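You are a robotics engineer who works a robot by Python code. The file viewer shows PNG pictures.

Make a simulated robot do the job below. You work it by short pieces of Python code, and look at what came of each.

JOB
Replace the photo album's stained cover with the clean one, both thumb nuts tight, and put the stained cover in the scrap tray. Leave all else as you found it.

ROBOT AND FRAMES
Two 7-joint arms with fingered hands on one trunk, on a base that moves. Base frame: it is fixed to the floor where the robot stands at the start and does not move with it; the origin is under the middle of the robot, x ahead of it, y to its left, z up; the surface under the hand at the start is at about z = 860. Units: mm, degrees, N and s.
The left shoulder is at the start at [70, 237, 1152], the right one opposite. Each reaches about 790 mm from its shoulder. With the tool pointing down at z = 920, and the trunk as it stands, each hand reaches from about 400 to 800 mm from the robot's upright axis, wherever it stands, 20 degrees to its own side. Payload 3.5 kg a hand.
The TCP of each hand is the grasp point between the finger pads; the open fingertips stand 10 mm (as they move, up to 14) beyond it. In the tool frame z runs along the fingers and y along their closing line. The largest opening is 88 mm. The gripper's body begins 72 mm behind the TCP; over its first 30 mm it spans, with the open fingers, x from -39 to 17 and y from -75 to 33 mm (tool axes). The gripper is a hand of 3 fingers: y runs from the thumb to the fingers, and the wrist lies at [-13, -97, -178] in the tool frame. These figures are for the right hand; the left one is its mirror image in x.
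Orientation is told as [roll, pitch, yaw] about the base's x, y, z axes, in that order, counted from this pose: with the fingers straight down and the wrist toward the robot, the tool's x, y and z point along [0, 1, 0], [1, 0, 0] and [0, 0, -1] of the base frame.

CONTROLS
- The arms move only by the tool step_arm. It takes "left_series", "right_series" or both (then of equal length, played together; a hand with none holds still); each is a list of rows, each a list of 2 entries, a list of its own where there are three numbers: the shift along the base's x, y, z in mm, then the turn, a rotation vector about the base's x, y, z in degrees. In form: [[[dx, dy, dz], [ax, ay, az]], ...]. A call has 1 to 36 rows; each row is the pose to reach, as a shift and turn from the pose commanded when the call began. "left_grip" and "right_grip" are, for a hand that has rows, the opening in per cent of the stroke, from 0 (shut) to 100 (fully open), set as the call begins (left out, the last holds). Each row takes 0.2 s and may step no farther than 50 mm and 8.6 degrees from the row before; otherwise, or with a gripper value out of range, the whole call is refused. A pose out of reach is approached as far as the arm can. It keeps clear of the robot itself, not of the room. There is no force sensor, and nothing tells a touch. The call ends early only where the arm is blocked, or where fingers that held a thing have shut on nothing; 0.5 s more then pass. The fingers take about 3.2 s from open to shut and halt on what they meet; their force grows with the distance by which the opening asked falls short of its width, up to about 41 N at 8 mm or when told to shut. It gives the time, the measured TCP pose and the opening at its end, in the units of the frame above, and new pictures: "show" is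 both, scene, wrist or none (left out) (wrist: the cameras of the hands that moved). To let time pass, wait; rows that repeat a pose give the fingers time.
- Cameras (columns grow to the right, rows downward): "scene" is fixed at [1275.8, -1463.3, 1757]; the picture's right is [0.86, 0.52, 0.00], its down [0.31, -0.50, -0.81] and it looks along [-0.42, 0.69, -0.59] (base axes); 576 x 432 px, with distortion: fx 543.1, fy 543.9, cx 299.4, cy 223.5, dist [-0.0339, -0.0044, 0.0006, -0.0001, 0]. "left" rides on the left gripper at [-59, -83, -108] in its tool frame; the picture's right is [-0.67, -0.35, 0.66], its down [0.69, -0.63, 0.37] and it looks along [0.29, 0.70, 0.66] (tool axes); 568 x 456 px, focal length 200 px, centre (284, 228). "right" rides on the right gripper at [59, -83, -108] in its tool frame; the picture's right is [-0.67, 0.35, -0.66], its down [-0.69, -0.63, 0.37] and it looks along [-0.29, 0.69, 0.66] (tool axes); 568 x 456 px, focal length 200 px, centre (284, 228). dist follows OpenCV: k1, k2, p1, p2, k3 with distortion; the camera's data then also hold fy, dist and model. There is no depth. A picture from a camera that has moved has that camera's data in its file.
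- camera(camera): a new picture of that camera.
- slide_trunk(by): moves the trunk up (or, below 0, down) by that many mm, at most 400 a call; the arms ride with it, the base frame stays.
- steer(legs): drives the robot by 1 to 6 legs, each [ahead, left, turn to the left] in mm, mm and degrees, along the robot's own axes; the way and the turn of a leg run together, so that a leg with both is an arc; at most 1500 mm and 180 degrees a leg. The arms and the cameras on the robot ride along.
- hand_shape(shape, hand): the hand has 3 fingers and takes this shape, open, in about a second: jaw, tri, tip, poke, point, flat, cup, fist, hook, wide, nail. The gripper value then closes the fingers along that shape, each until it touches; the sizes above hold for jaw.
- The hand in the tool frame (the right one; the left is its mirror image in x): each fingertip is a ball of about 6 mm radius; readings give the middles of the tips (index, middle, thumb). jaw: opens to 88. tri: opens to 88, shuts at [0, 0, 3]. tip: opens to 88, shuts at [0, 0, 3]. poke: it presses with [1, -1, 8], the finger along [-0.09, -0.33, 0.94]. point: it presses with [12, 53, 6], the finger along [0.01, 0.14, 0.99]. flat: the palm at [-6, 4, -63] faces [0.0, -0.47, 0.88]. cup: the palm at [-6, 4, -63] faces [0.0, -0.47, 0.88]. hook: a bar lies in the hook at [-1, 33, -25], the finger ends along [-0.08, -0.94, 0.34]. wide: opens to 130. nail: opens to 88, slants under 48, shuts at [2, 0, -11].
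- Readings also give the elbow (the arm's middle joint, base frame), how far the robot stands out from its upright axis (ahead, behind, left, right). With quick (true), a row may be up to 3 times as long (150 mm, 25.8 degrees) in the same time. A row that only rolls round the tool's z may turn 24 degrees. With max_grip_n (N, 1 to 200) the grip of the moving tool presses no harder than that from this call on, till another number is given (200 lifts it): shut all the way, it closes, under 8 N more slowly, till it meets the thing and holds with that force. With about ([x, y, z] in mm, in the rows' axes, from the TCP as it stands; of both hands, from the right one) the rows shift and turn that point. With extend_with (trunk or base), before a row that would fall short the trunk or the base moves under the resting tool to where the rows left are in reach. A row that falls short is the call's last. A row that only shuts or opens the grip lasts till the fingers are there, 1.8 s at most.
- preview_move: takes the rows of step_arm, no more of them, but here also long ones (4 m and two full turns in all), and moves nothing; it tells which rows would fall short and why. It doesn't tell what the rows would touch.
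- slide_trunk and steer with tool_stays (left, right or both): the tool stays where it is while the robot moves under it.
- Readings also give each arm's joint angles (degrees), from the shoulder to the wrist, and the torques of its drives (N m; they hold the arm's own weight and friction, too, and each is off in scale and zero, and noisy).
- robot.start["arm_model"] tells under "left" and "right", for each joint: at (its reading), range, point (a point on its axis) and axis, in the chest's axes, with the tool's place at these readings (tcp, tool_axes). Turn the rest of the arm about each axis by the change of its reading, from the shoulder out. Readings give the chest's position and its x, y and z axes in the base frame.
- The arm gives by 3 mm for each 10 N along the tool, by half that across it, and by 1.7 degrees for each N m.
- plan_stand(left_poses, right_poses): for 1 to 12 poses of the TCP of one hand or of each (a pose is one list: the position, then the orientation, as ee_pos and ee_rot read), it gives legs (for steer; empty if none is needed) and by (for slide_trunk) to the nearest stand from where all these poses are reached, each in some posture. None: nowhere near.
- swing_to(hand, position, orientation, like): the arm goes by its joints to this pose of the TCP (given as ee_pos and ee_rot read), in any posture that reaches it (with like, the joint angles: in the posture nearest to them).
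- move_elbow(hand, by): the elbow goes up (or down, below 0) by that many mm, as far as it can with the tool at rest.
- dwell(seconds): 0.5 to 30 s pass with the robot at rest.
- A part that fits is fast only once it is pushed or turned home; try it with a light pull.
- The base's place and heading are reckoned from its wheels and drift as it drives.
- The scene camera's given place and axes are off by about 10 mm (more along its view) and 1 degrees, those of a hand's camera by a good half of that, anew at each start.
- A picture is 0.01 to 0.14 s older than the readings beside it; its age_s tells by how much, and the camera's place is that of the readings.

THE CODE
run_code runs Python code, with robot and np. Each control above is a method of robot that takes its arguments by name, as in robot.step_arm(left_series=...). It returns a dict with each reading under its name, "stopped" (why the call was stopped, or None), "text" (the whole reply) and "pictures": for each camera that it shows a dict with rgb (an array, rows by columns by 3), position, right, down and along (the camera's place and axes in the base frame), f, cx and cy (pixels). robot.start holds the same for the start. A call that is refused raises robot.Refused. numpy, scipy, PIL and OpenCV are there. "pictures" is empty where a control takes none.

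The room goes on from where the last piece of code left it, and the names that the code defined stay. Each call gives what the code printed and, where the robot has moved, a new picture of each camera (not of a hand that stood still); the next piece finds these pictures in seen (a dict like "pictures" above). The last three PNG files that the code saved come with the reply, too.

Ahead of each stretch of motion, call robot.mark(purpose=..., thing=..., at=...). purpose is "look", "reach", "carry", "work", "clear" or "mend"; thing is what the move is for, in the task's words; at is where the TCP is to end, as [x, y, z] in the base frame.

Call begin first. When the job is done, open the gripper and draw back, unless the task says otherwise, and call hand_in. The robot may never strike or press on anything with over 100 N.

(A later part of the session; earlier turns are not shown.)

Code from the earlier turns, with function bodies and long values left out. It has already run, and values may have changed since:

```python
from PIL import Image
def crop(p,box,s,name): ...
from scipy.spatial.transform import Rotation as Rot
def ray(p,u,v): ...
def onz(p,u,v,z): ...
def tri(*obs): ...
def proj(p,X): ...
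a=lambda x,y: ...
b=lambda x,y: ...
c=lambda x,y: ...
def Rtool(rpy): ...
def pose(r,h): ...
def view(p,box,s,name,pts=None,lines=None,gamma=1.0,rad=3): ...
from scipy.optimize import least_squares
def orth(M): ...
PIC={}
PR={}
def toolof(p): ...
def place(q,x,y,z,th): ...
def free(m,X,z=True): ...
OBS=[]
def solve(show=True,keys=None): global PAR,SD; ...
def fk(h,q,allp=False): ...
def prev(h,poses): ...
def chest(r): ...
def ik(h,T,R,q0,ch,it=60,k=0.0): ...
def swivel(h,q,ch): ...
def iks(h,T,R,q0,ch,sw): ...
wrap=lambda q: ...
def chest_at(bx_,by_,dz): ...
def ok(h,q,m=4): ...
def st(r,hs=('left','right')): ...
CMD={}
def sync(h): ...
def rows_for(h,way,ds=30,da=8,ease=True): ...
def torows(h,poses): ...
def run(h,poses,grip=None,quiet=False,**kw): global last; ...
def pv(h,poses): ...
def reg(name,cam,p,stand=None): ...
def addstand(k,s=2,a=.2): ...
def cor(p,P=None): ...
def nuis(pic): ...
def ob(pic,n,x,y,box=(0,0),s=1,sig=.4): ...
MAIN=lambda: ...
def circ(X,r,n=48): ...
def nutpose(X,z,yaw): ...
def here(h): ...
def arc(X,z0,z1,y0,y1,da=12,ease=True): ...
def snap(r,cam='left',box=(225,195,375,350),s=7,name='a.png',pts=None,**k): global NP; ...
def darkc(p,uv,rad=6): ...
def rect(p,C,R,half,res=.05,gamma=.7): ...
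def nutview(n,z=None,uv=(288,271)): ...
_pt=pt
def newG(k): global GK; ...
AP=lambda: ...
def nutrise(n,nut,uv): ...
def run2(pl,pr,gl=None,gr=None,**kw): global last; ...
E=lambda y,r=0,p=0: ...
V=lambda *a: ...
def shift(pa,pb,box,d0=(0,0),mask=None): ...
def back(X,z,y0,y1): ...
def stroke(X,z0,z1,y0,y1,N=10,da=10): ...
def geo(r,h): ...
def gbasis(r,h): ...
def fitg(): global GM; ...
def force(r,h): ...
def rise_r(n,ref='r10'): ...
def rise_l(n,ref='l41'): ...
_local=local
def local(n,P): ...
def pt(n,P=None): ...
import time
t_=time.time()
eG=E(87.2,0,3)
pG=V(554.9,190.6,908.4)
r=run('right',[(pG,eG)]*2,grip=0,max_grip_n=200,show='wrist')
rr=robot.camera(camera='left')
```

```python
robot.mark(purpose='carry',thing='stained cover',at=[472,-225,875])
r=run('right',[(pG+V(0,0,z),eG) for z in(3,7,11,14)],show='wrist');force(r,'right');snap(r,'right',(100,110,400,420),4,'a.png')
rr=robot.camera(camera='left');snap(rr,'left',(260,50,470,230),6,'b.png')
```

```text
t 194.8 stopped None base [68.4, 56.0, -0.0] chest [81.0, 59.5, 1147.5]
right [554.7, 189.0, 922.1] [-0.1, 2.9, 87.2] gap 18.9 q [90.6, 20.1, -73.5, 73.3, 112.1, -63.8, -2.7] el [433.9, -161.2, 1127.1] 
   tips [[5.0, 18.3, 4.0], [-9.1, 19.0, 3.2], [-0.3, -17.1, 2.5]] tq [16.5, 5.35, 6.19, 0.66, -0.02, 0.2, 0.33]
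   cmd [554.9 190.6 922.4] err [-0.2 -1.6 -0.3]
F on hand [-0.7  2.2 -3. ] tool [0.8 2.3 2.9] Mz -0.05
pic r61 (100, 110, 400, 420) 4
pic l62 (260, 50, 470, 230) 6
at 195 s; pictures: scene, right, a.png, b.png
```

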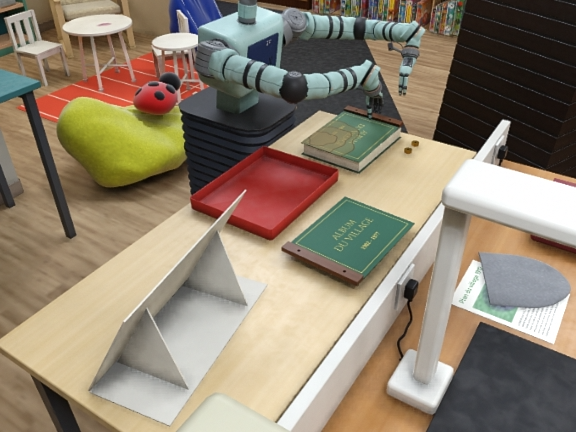

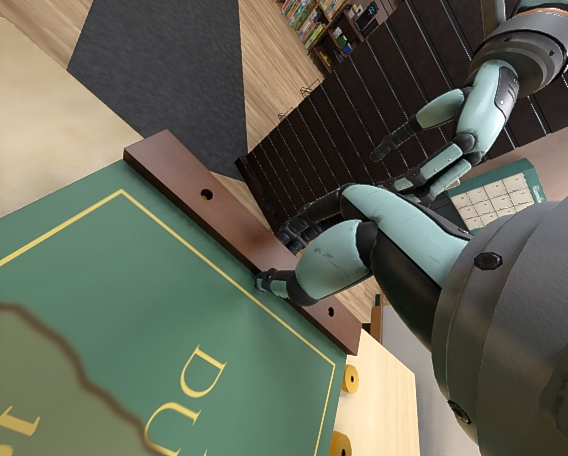

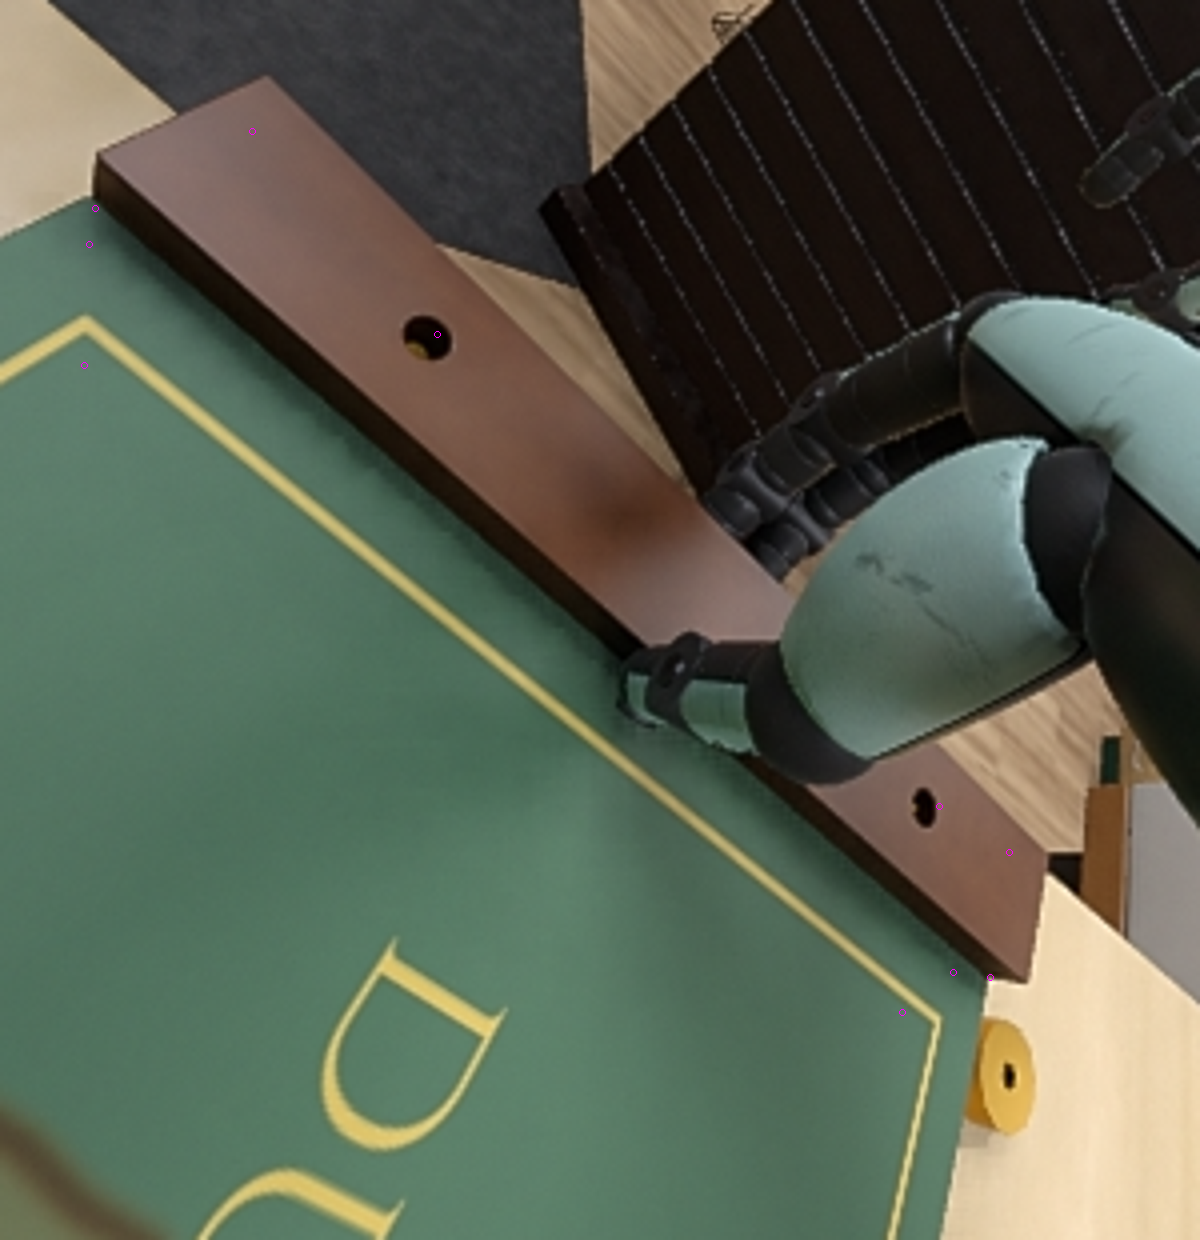

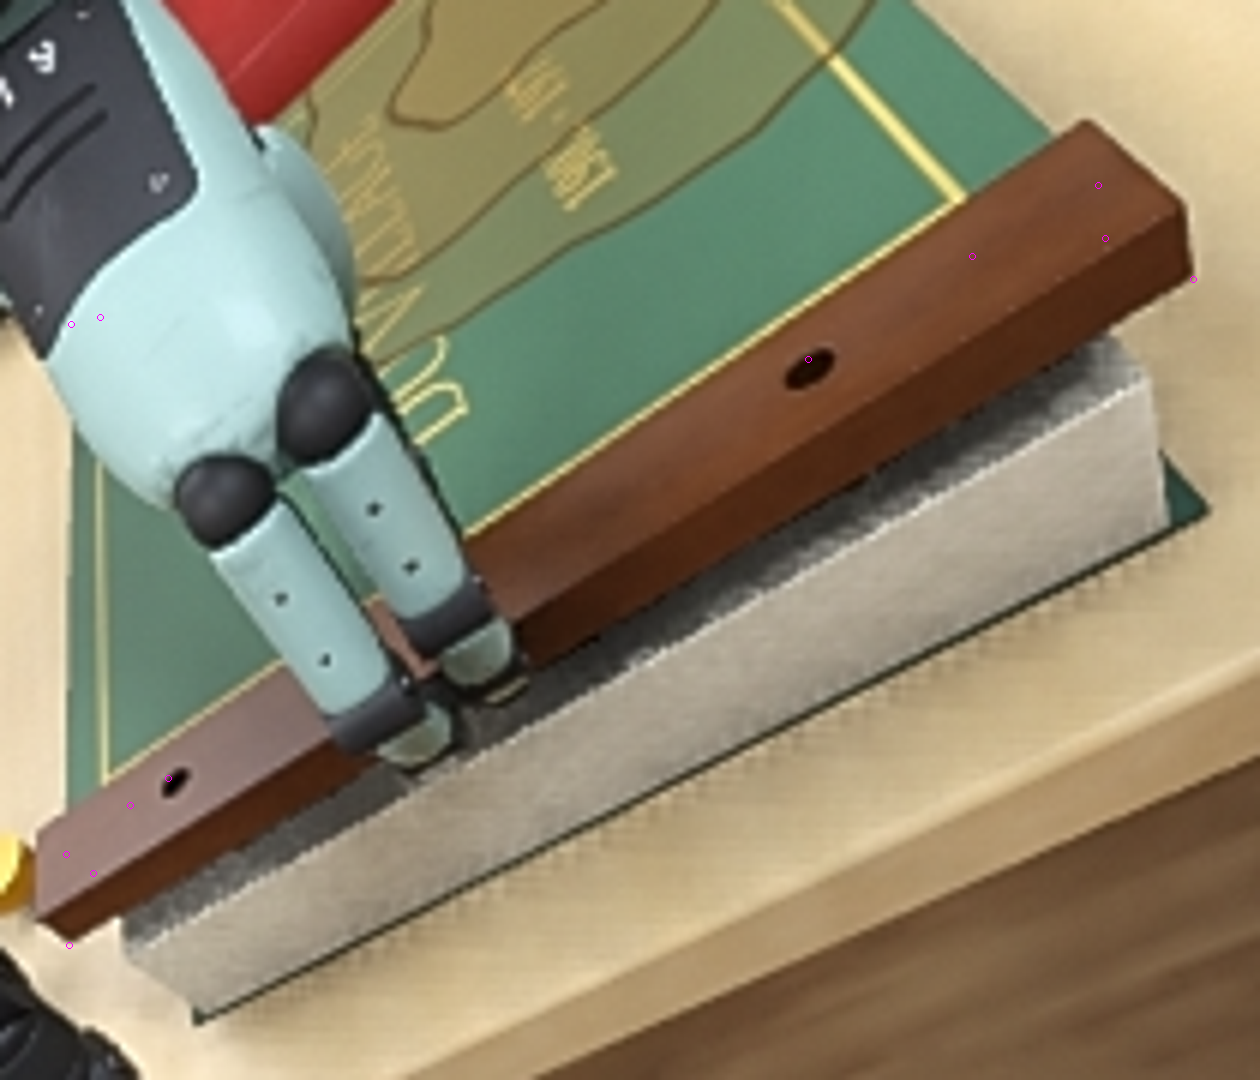

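```python
print([pt('Y.t%d'%i) for i in(1,2,3,4)])
eT=E(88.7,0,3)
ps=[(pG+V(0,0,z),eG) for z in(19,27,40)]+[(V(553,182,963),eG),(V(549,160,971),eG)]+[(V(549+(474-549)*s,160+(-221-160)*s,973-28*s**4),eG+(eT-eG)*s) for s in(.09,.19,.29,.39,.49,.59,.69,.78,.86,.93,.98,1)]
print(pv('right',ps))
r=run('right',ps,show='wrist');force(r,'right');snap(r,'right',(0,60,400,456),3,'a.png',pts=[pt('Y.t%d'%i) for i in(1,2)])
rr=robot.camera(camera='left');snap(rr,'left',(260,50,470,230),6,'b.png',pts=[pt('G2.tipT'),pt('G2.tipB')])
rr=robot.camera(camera='scene');snap(rr,'scene',(170,90,350,250),7,'c.png',pts=[pt('Y.t%d'%i) for i in(1,2,3,4)])
```

```text
[array([ 336.1, -161.9,  899.1]), array([ 614.8, -175. ,  899.1]), array([ 614.4, -535.9,  899.1]), array([ 327.1, -533.2,  899.1])]
every row is in reach
t 199.4 stopped None base [68.4, 55.9, -0.0] chest [79.4, 59.5, 1148.9]
right [473.4, -221.1, 945.0] [-0.1, 3.2, 88.5] gap 18.2 q [59.7, 90.6, -57.1, 113.6, 141.3, -70.4, -41.3] el [244.3, -460.1, 1180.8] 
   tips [[5.0, 18.3, 4.0], [-9.9, 19.8, 3.3], [-0.3, -17.1, 2.5]] tq [10.23, 9.38, 5.7, -0.99, 0.09, 0.1, 0.37]
   cmd [ 474. -221.  945.] err [-0.6 -0.1  0. ]
F on hand [-0.4  3.  -3.8] tool [0.5 3.2 3.6] Mz -0.01
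pic r63 (0, 60, 400, 456) 3
pic l64 (260, 50, 470, 230) 6
pic s65 (170, 90, 350, 250) 7
at 199 s; pictures: scene, right, a.png, b.png, c.png
```

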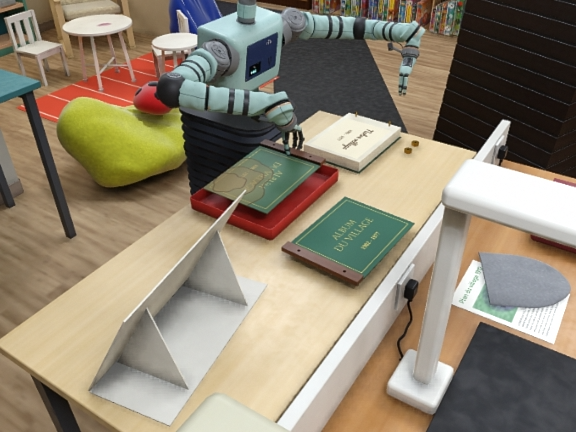

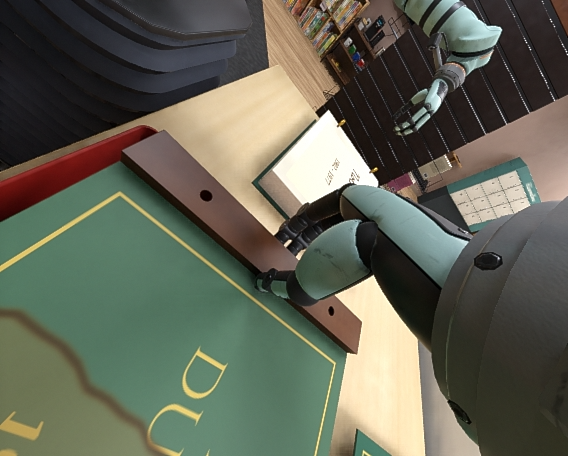

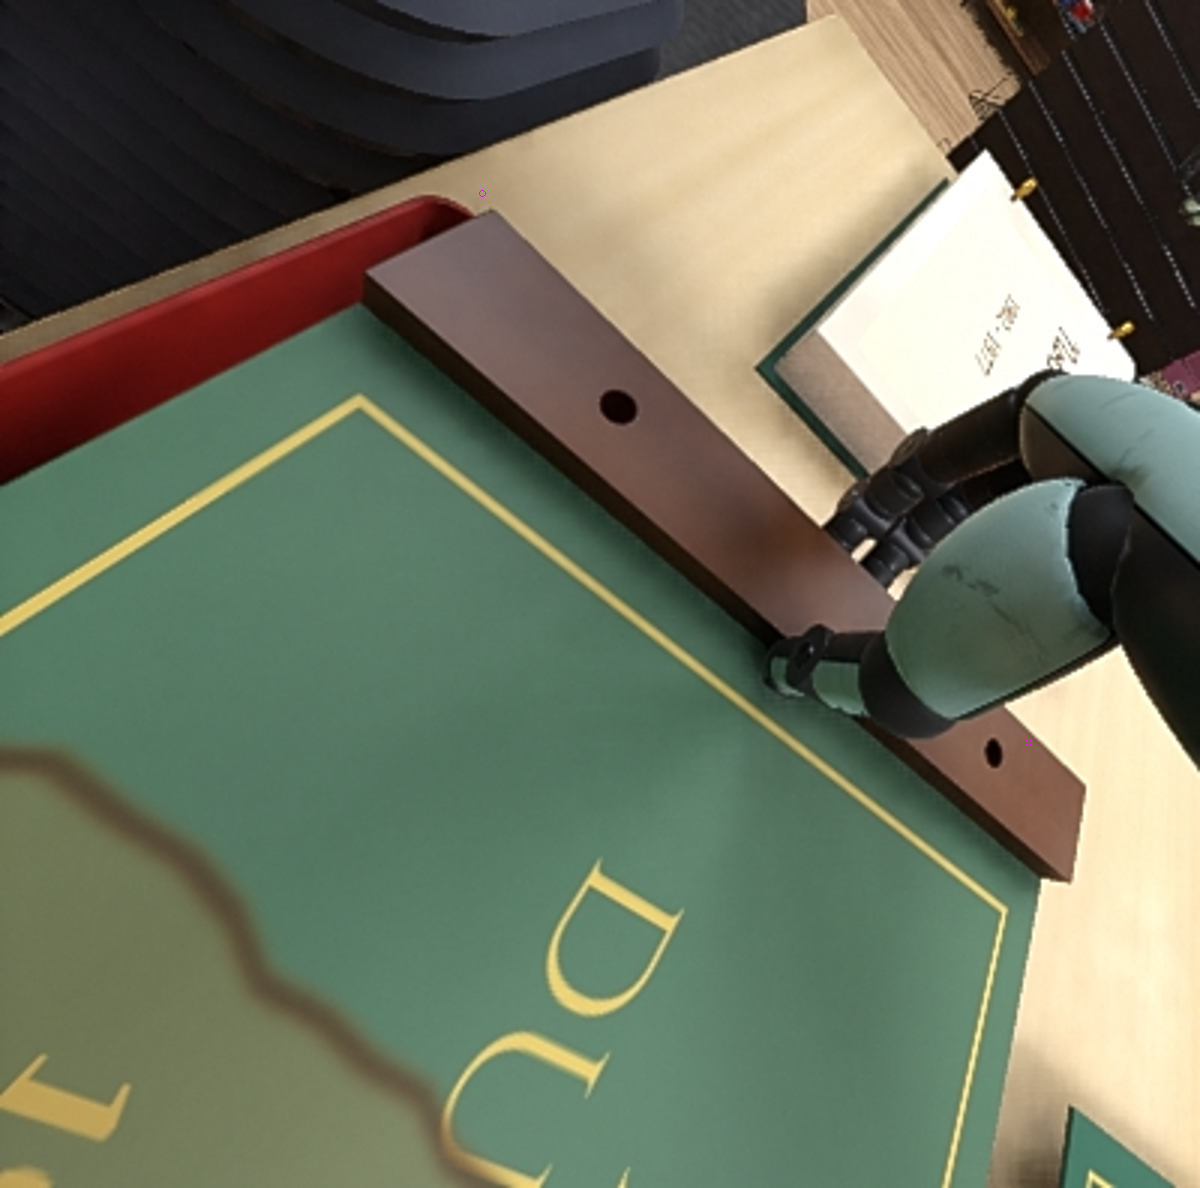

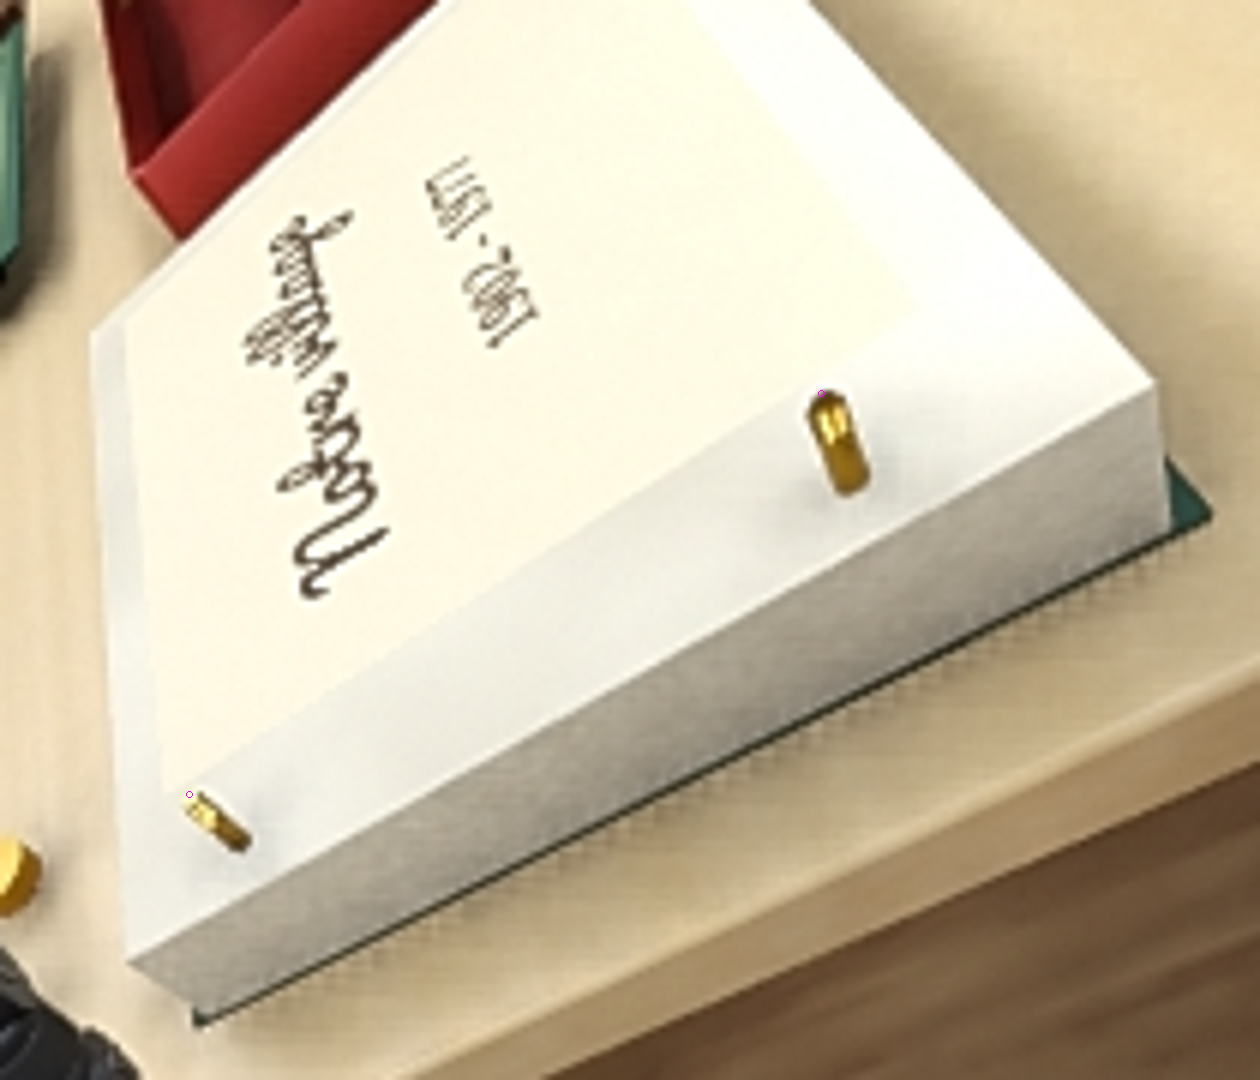

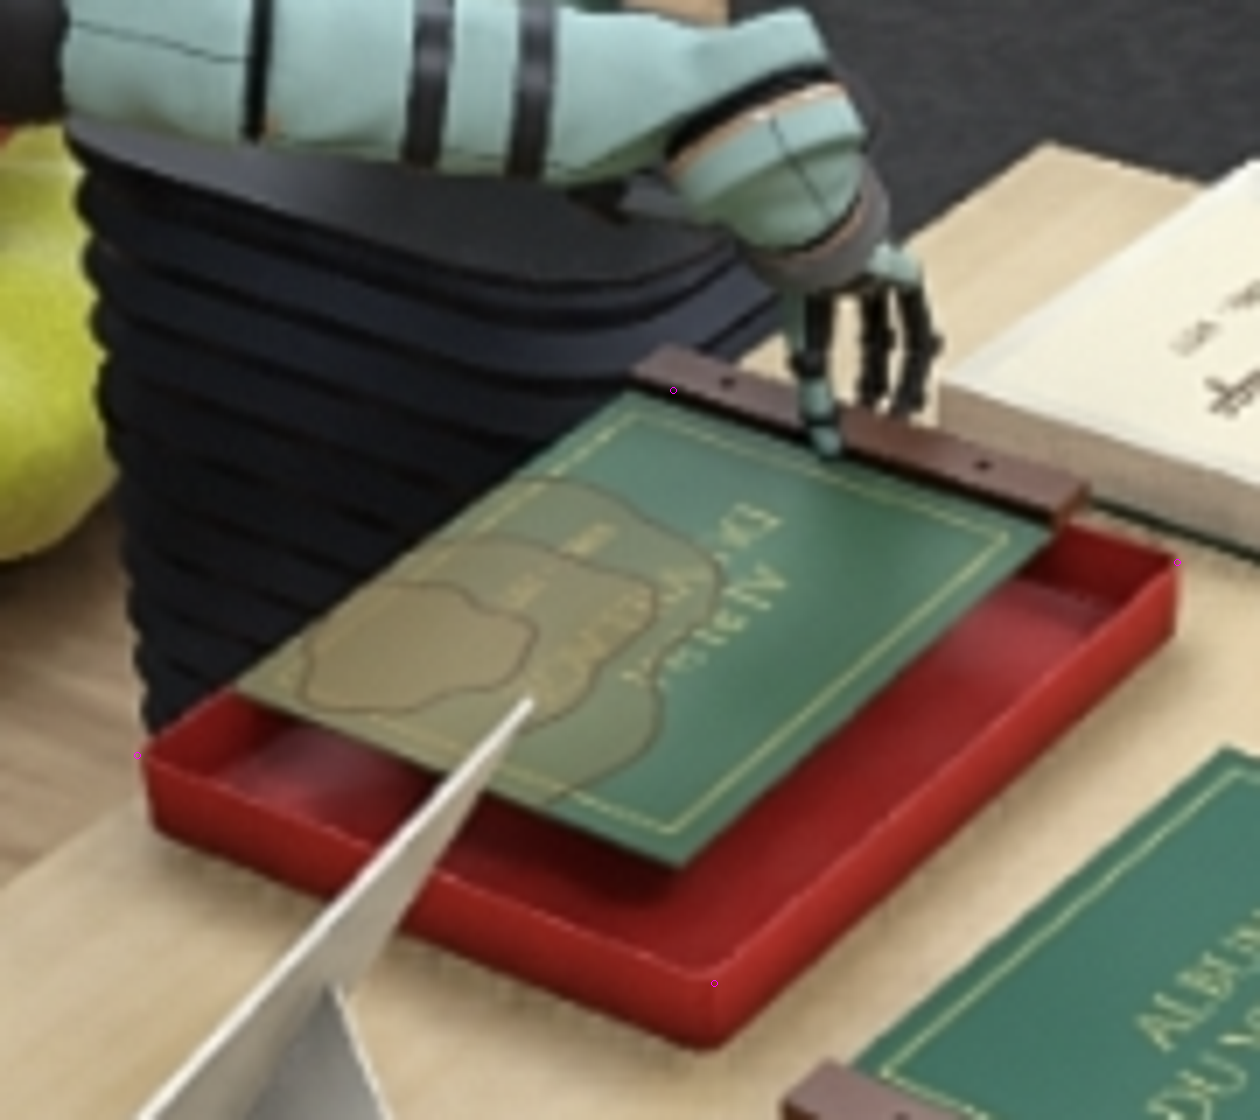

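```python
def px(x,y,box,s): return (box[0]+x/s-.5,box[1]+y/s-.5)
def pnp(obs,x0):
    """obs: (pic,name,u,v); returns cover origin + euler"""
    C={p:cor(PIC[p]) for p in {o[0] for o in obs}}
    def f(x):
        R=Rot.from_euler('xyz',x[3:],degrees=True).as_matrix()
        return np.concatenate([proj(C[p],x[:3]+R@np.array(local(n,PAR)))[0]-(u,v) for p,n,u,v in obs])
    o=least_squares(f,x0,loss='soft_l1',f_scale=.6); print('pose',o.x.round(2).tolist(),'rms',np.sqrt((o.fun**2).mean()).round(2)); return o.x
def cpt(x,n): return x[:3]+Rot.from_euler('xyz',x[3:],degrees=True).as_matrix()@np.array(local(n,PAR) if isinstance(n,str) else n)
o=[('r63',n)+px(x,y,(0,60),3) for n,x,y in[('holeB',618,407),('holeT',994,753),('g0B',359,402),('g0T',1004,910),('siB',366,271),('soB',493,209),('siT',1071,882),('soT',1086,788),('sibT',1040,878)]]
x=pnp(o,[474,-221,938,0,0,-1]);print([cpt(x,n) for n in('soB','soT','cB','cT')])
o=[('s65',n)+px(x,y,(170,90),7) for n,x,y in[('holeB',727,383),('holeT',983,464),('g0T',1008,538),('g1T',671,831),('cT',681,865),('cB',229,686)]]
x=pnp(o,[474,-221,938,0,0,-1]);print([cpt(x,n) for n in('soB','soT','cB','cT')])
p=cor(PIC['r63']);print('tray near edge',[onz(p,*px(x_,y_,(0,60),3),898) for x_,y_ in[(0,368),(200,284),(400,202),(430,194),(470,210)]])
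p=cor(PIC['s65']);print('tray rim',[onz(p,*px(x_,y_,(170,90),7),898) for x_,y_ in[(190,716),(165,772),(680,968),(760,950),(1165,578),(1150,553)]])
```

```text
pose [475.38, -220.51, 936.95, 1.95, 0.66, -0.91] rms 0.26
[array([ 363.3, -204.4,  948.7]), array([ 588.1, -207.9,  946.1]), array([ 358.3, -507.9,  928.4]), array([ 583. , -511.5,  925.8])]
pose [473.56, -218.26, 937.81, 2.14, 0.48, -0.87] rms 0.15
[array([ 361.5, -202.2,  949.3]), array([ 586.3, -205.7,  947.4]), array([ 356.7, -505.7,  927.9]), array([ 581.5, -509.1,  926.1])]
tray near edge [array([ 329. , -267.6,  898. ]), array([ 328.9, -233.6,  898. ]), array([ 329.2, -182.9,  898. ]), array([ 330.2, -174.1,  898. ]), array([ 338.1, -168.6,  898. ])]
tray rim [array([ 324.4, -497.6,  898. ]), array([ 343.1, -534.9,  898. ]), array([ 596.6, -533.5,  898. ]), array([ 616. , -508.1,  898. ]), array([ 615.5, -187.8,  898. ]), array([ 599.6, -172.6,  898. ])]
at 199 s; pictures: none, as the robot has not moved
```

```python
eT2=E(88.9,0,3.8)
ps=[(V(473,-219.5,z),eT2) for z in(938,920,902,888,879,874.5)]
r=run('right',ps,show='wrist');force(r,'right')
rr=robot.camera(camera='scene');snap(rr,'scene',(170,90,350,250),7,'c.png',pts=[pt('Y.t%d'%i) for i in(1,2,3,4)])
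```

```text
t 200.9 stopped None base [68.4, 55.9, -0.0] chest [80.5, 57.8, 1146.7]
right [473.4, -219.4, 875.3] [-0.1, 3.9, 88.9] gap 18.2 q [55.0, 85.5, -61.8, 111.6, 132.2, -62.6, -46.2] el [252.8, -456.0, 1150.9] 
   tips [[5.0, 18.3, 4.0], [-9.9, 19.8, 3.3], [-1.6, -16.5, 2.0]] tq [10.35, 9.67, 5.34, 0.63, 0.2, 0.18, 0.36]
   cmd [ 473.  -219.5  874.5] err [0.4 0.1 0.8]
F on hand [-0.   1.8 -3.2] tool [0.1 2.  3.1] Mz -0.05
pic s66 (170, 90, 350, 250) 7
at 201 s; pictures: scene, right, c.png
```

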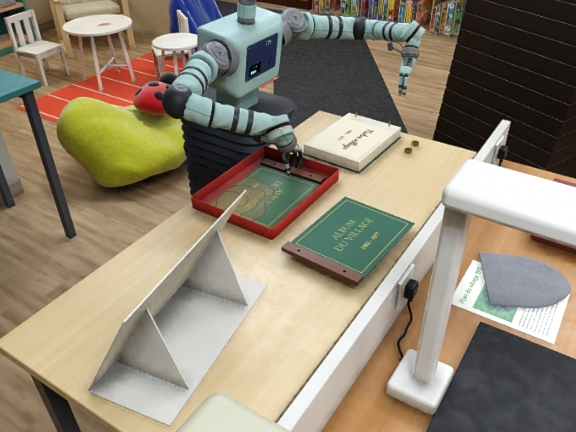

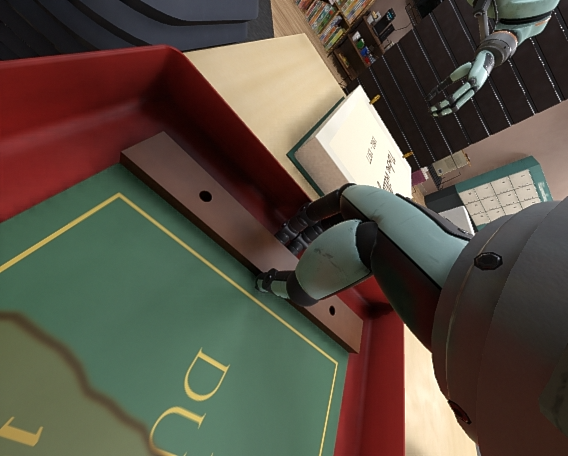

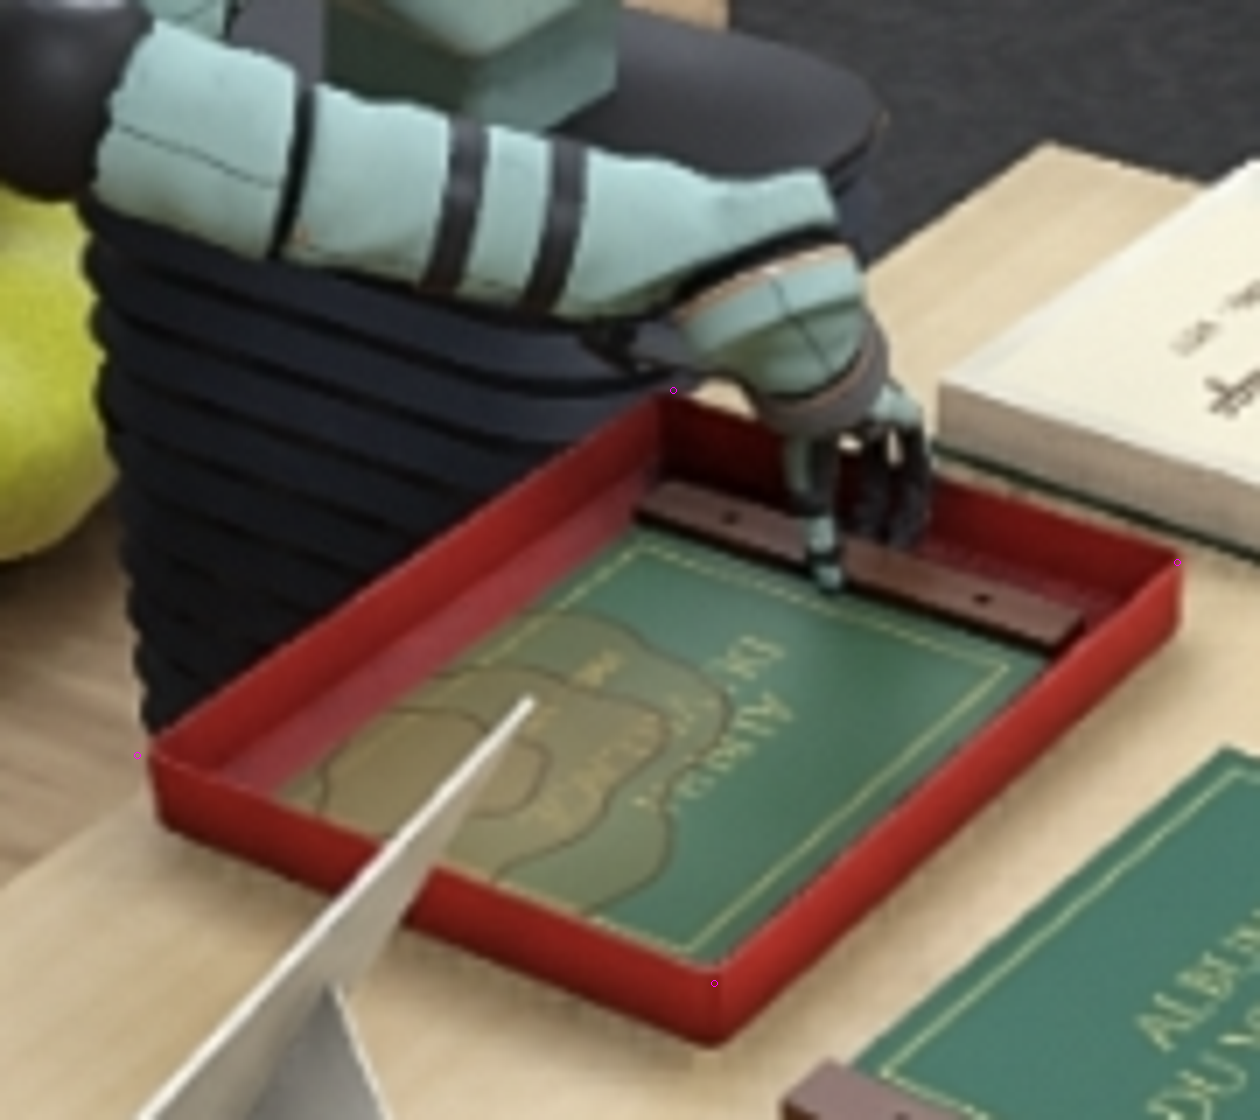

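```python
r=run('right',[(V(473,-221,872.3),eT2)],show='wrist');force(r,'right')
rr=robot.camera(camera='left');snap(rr,'left',(230,0,360,110),9,'b.png',pts=[pt('Y.t2')],gamma=.7)
snap(r,'right',(230,150,420,380),5,'a.png',gamma=.5)
```

```text
t 201.4 stopped None base [68.3, 56.0, -0.0] chest [78.3, 58.5, 1148.8]
right [473.7, -219.8, 875.1] [-0.3, 4.1, 88.9] gap 18.2 q [54.9, 85.5, -61.9, 111.4, 132.2, -62.8, -46.3] el [252.8, -456.0, 1150.9] 
   tips [[5.0, 18.3, 4.0], [-9.9, 19.8, 3.3], [-0.1, -16.7, 2.1]] tq [8.79, 9.36, 4.15, 0.33, -0.24, 0.1, 0.3]
   cmd [ 473.  -221.   872.3] err [0.7 1.2 2.8]
F on hand [-1.1  1.6  1.9] tool [ 1.2  1.4 -2. ] Mz -0.04
pic l67 (230, 0, 360, 110) 9
pic r68 (230, 150, 420, 380) 5
at 201 s; pictures: scene, b.png, a.png
```

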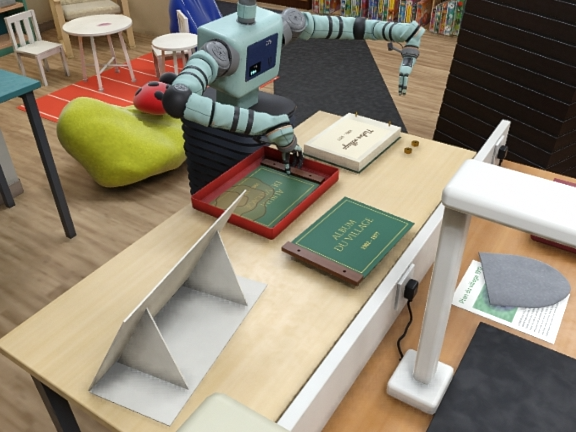

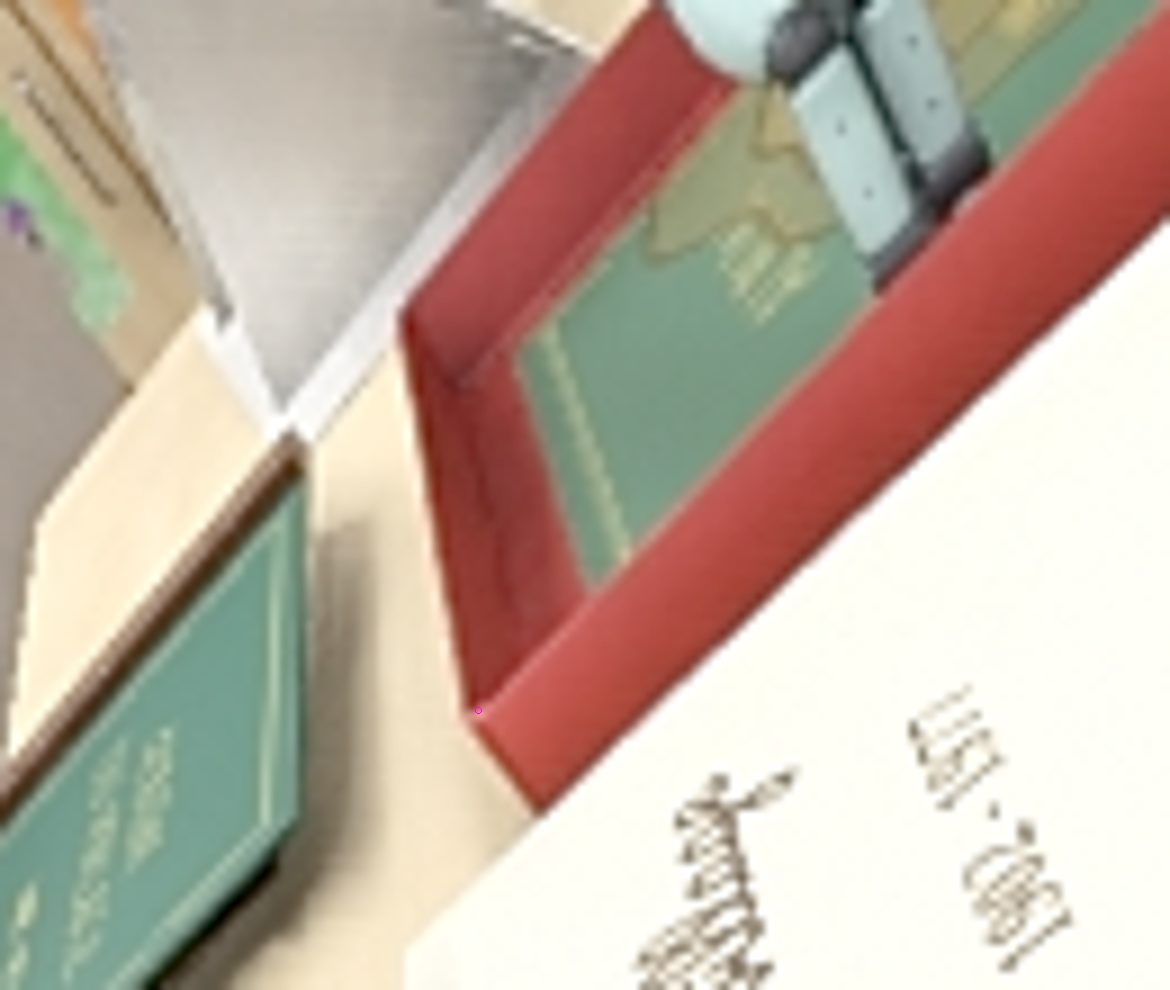

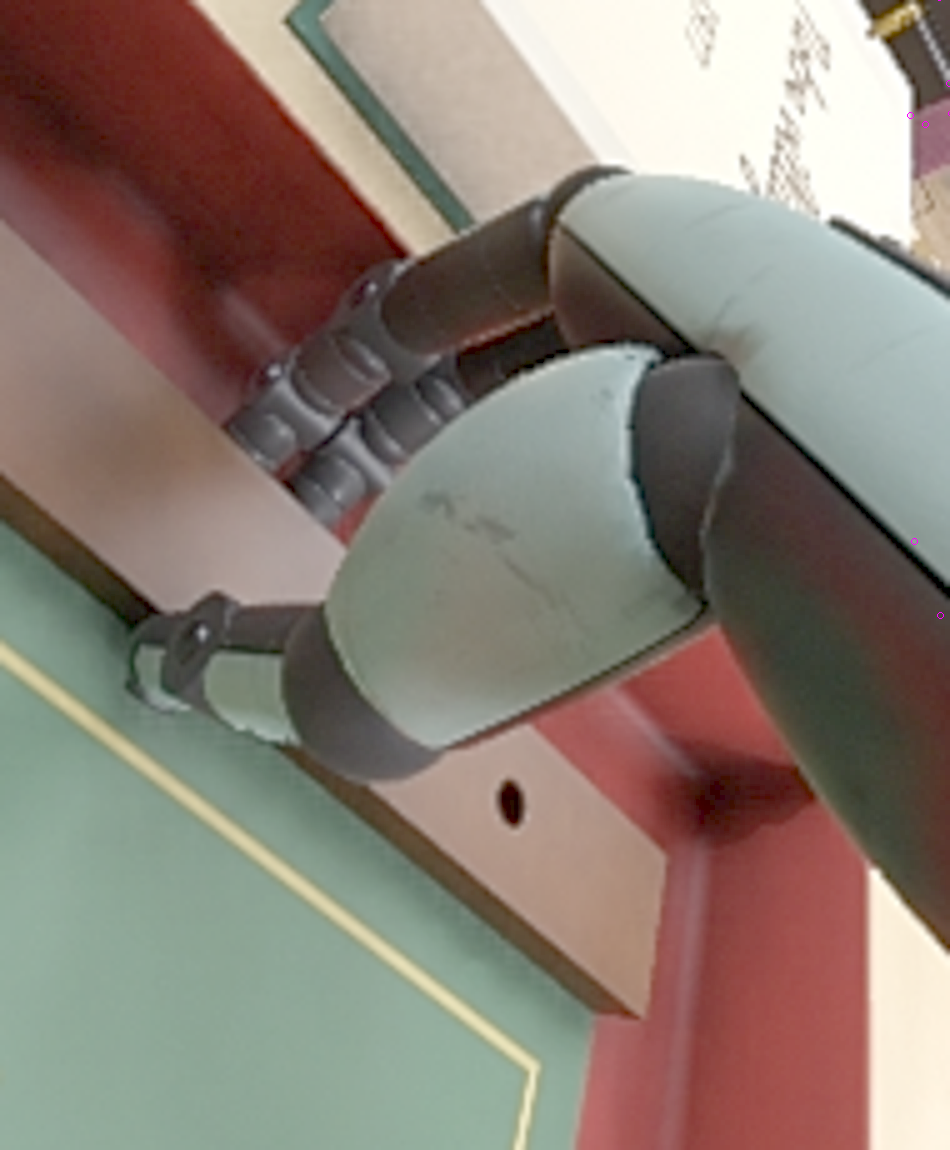

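```python
robot.mark(purpose='clear',thing='stained cover',at=[473,-221,930])
r=run('right',[(V(473,-221,874.5),eT2)],grip=41,quiet=True)
robot.mark(purpose='reach',thing='clean cover',at=[783,-570,892])
ps=[(V(473,-222,z),eT2) for z in(882,900)]+[(V(474,-223,922),E(86,0,3.8))]
n=16
for i in range(1,n+1):
    s=i/n; s2=3*s*s-2*s**3
    ps.append((V(474+(640-474)*s2,-223+(-300+223)*s2,922+58*(1-(1-s)**3)),E(86-(86+42)*s,0,3.8-.8*s)))
ps.append((ps[-1][0],E(-45,0,3)))
print(pv('right',ps))
r=run('right',ps,grip=52,show='wrist');force(r,'right')
rr=robot.camera(camera='scene');snap(rr,'scene',(170,90,350,250),7,'c.png',pts=[pt('Y.t%d'%i) for i in(1,2,3,4)])
```

```text
every row is in reach
t 206.4 stopped None base [68.4, 55.9, -0.0] chest [80.6, 59.0, 1148.0]
right [639.7, -300.4, 979.8] [0.0, 3.3, -44.9] gap 46.6 q [84.3, 74.9, -74.3, 96.8, 92.5, -98.8, 119.5] el [329.7, -408.2, 1195.8] 
   tips [[4.8, 29.5, 3.7], [-9.3, 29.2, 3.0], [-0.4, -29.2, 2.3]] tq [13.26, 6.35, 5.58, -1.34, -0.36, -0.08, 0.32]
   cmd [ 640. -300.  980.] err [-0.3 -0.4 -0.2]
F on hand [ 0.2  0.6 -0.6] tool [ 0.5 -0.3  0.6] Mz -0.09
pic s69 (170, 90, 350, 250) 7
at 206 s; pictures: scene, right, c.png
```

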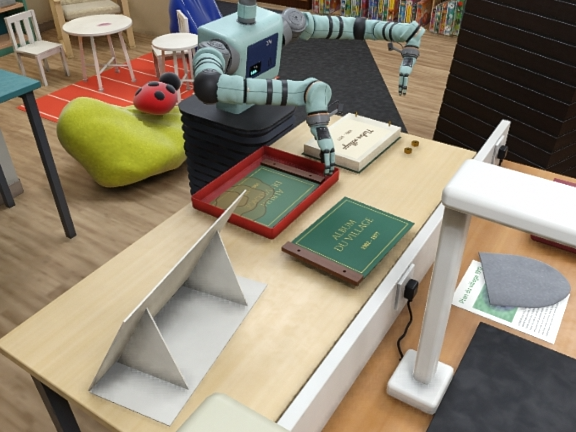

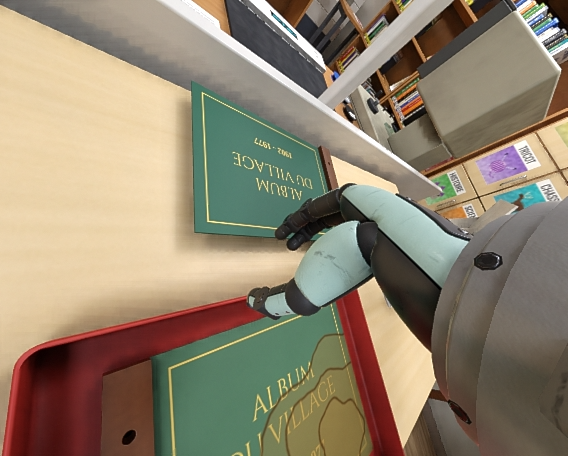

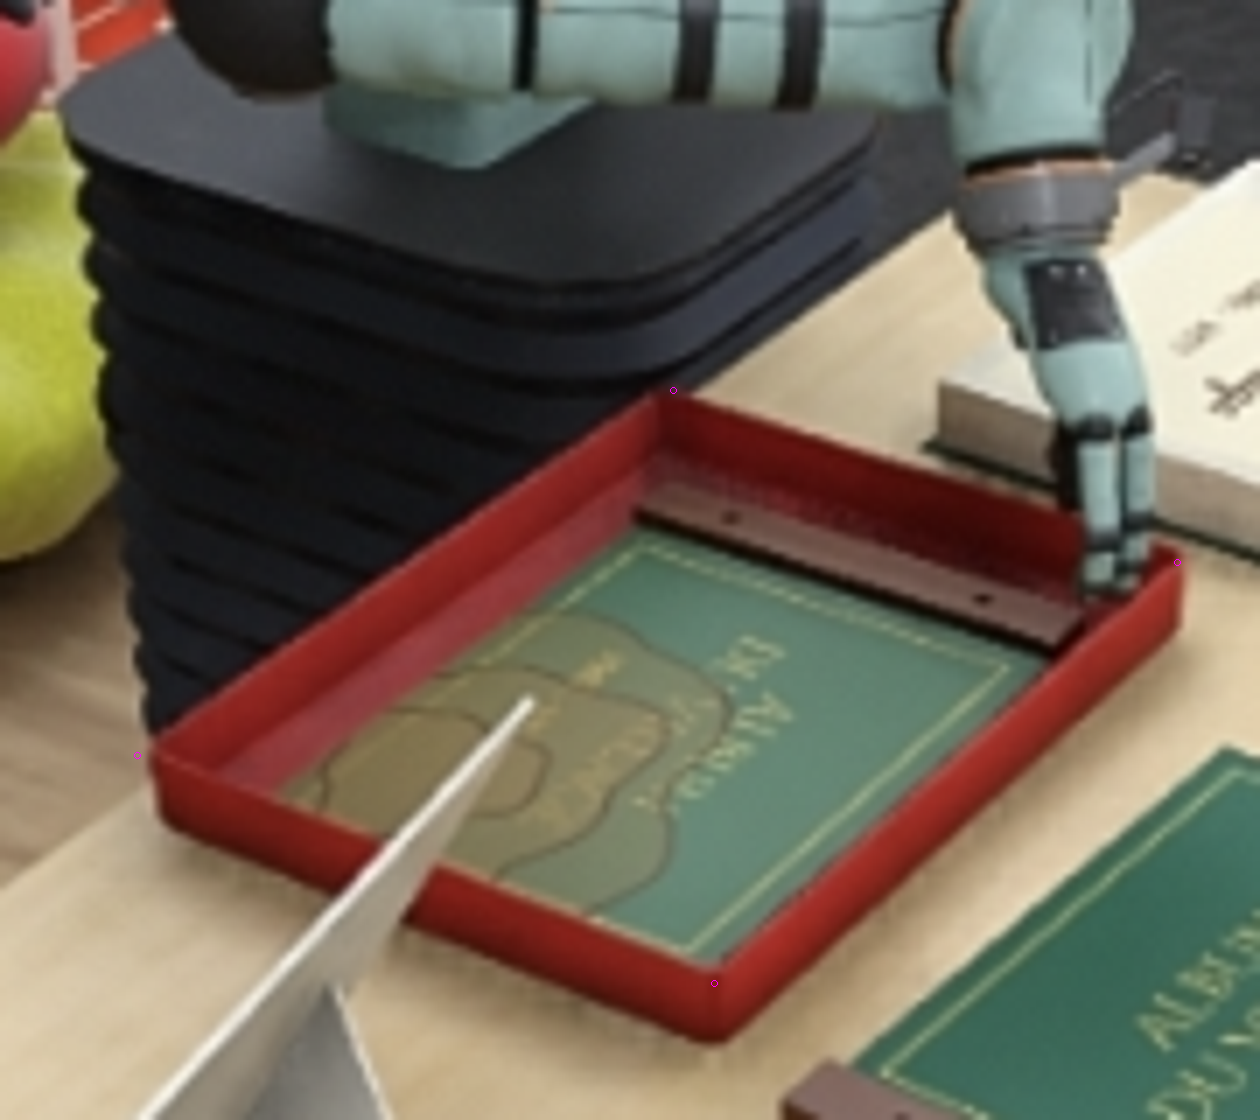

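```python
BN=['B.'+n+s for n in('hole','so','si','sib','c','g0','g1') for s in'TB']; BP=lambda:[pt(n) for n in BN]
snap(r,'right',(180,70,345,250),7,'a.png',pts=BP(),gamma=.7)
for dx,dy in[(0,-200),(0,-260),(15,-240),(30,-240),(60,-240),(100,-240)]:
    print(dx,dy,pv('right',[(V(700,-300,950),E(-70,0,3)),(V(783-dx,-570-dy,892),E(-94,0,3))]))
```

```text
pic r70 (180, 70, 345, 250) 7
0 -200 right hand would fall short: row 2 (row 2: the arm is stretched; short by 57.0 mm and 11.0 degrees; the last pose is in reach with the trunk moved by -150.0 mm; with extend_with the robot looks for a place from which the rows are in reach)
0 -260 right hand would fall short: row 2 (row 2: the arm is stretched; short by 45.0 mm and 10.0 degrees; the last pose is in reach with the trunk moved by -150.0 mm; with extend_with the robot looks for a place from which the rows are in reach)
15 -240 right hand would fall short: row 2 (row 2: the arm is stretched; short by 36.0 mm and 9.0 degrees; the last pose is in reach with the trunk moved by -100.0 mm; with extend_with the robot looks for a place from which the rows are in reach)
30 -240 right hand would fall short: row 2 (row 2: the arm is stretched; short by 23.0 mm and 6.0 degrees; the last pose is in reach with the trunk moved by -50.0 mm; with extend_with the robot looks for a place from which the rows are in reach)
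60 -240 every row is in reach
100 -240 every row is in reach
at 206 s; pictures: scene, a.png
```

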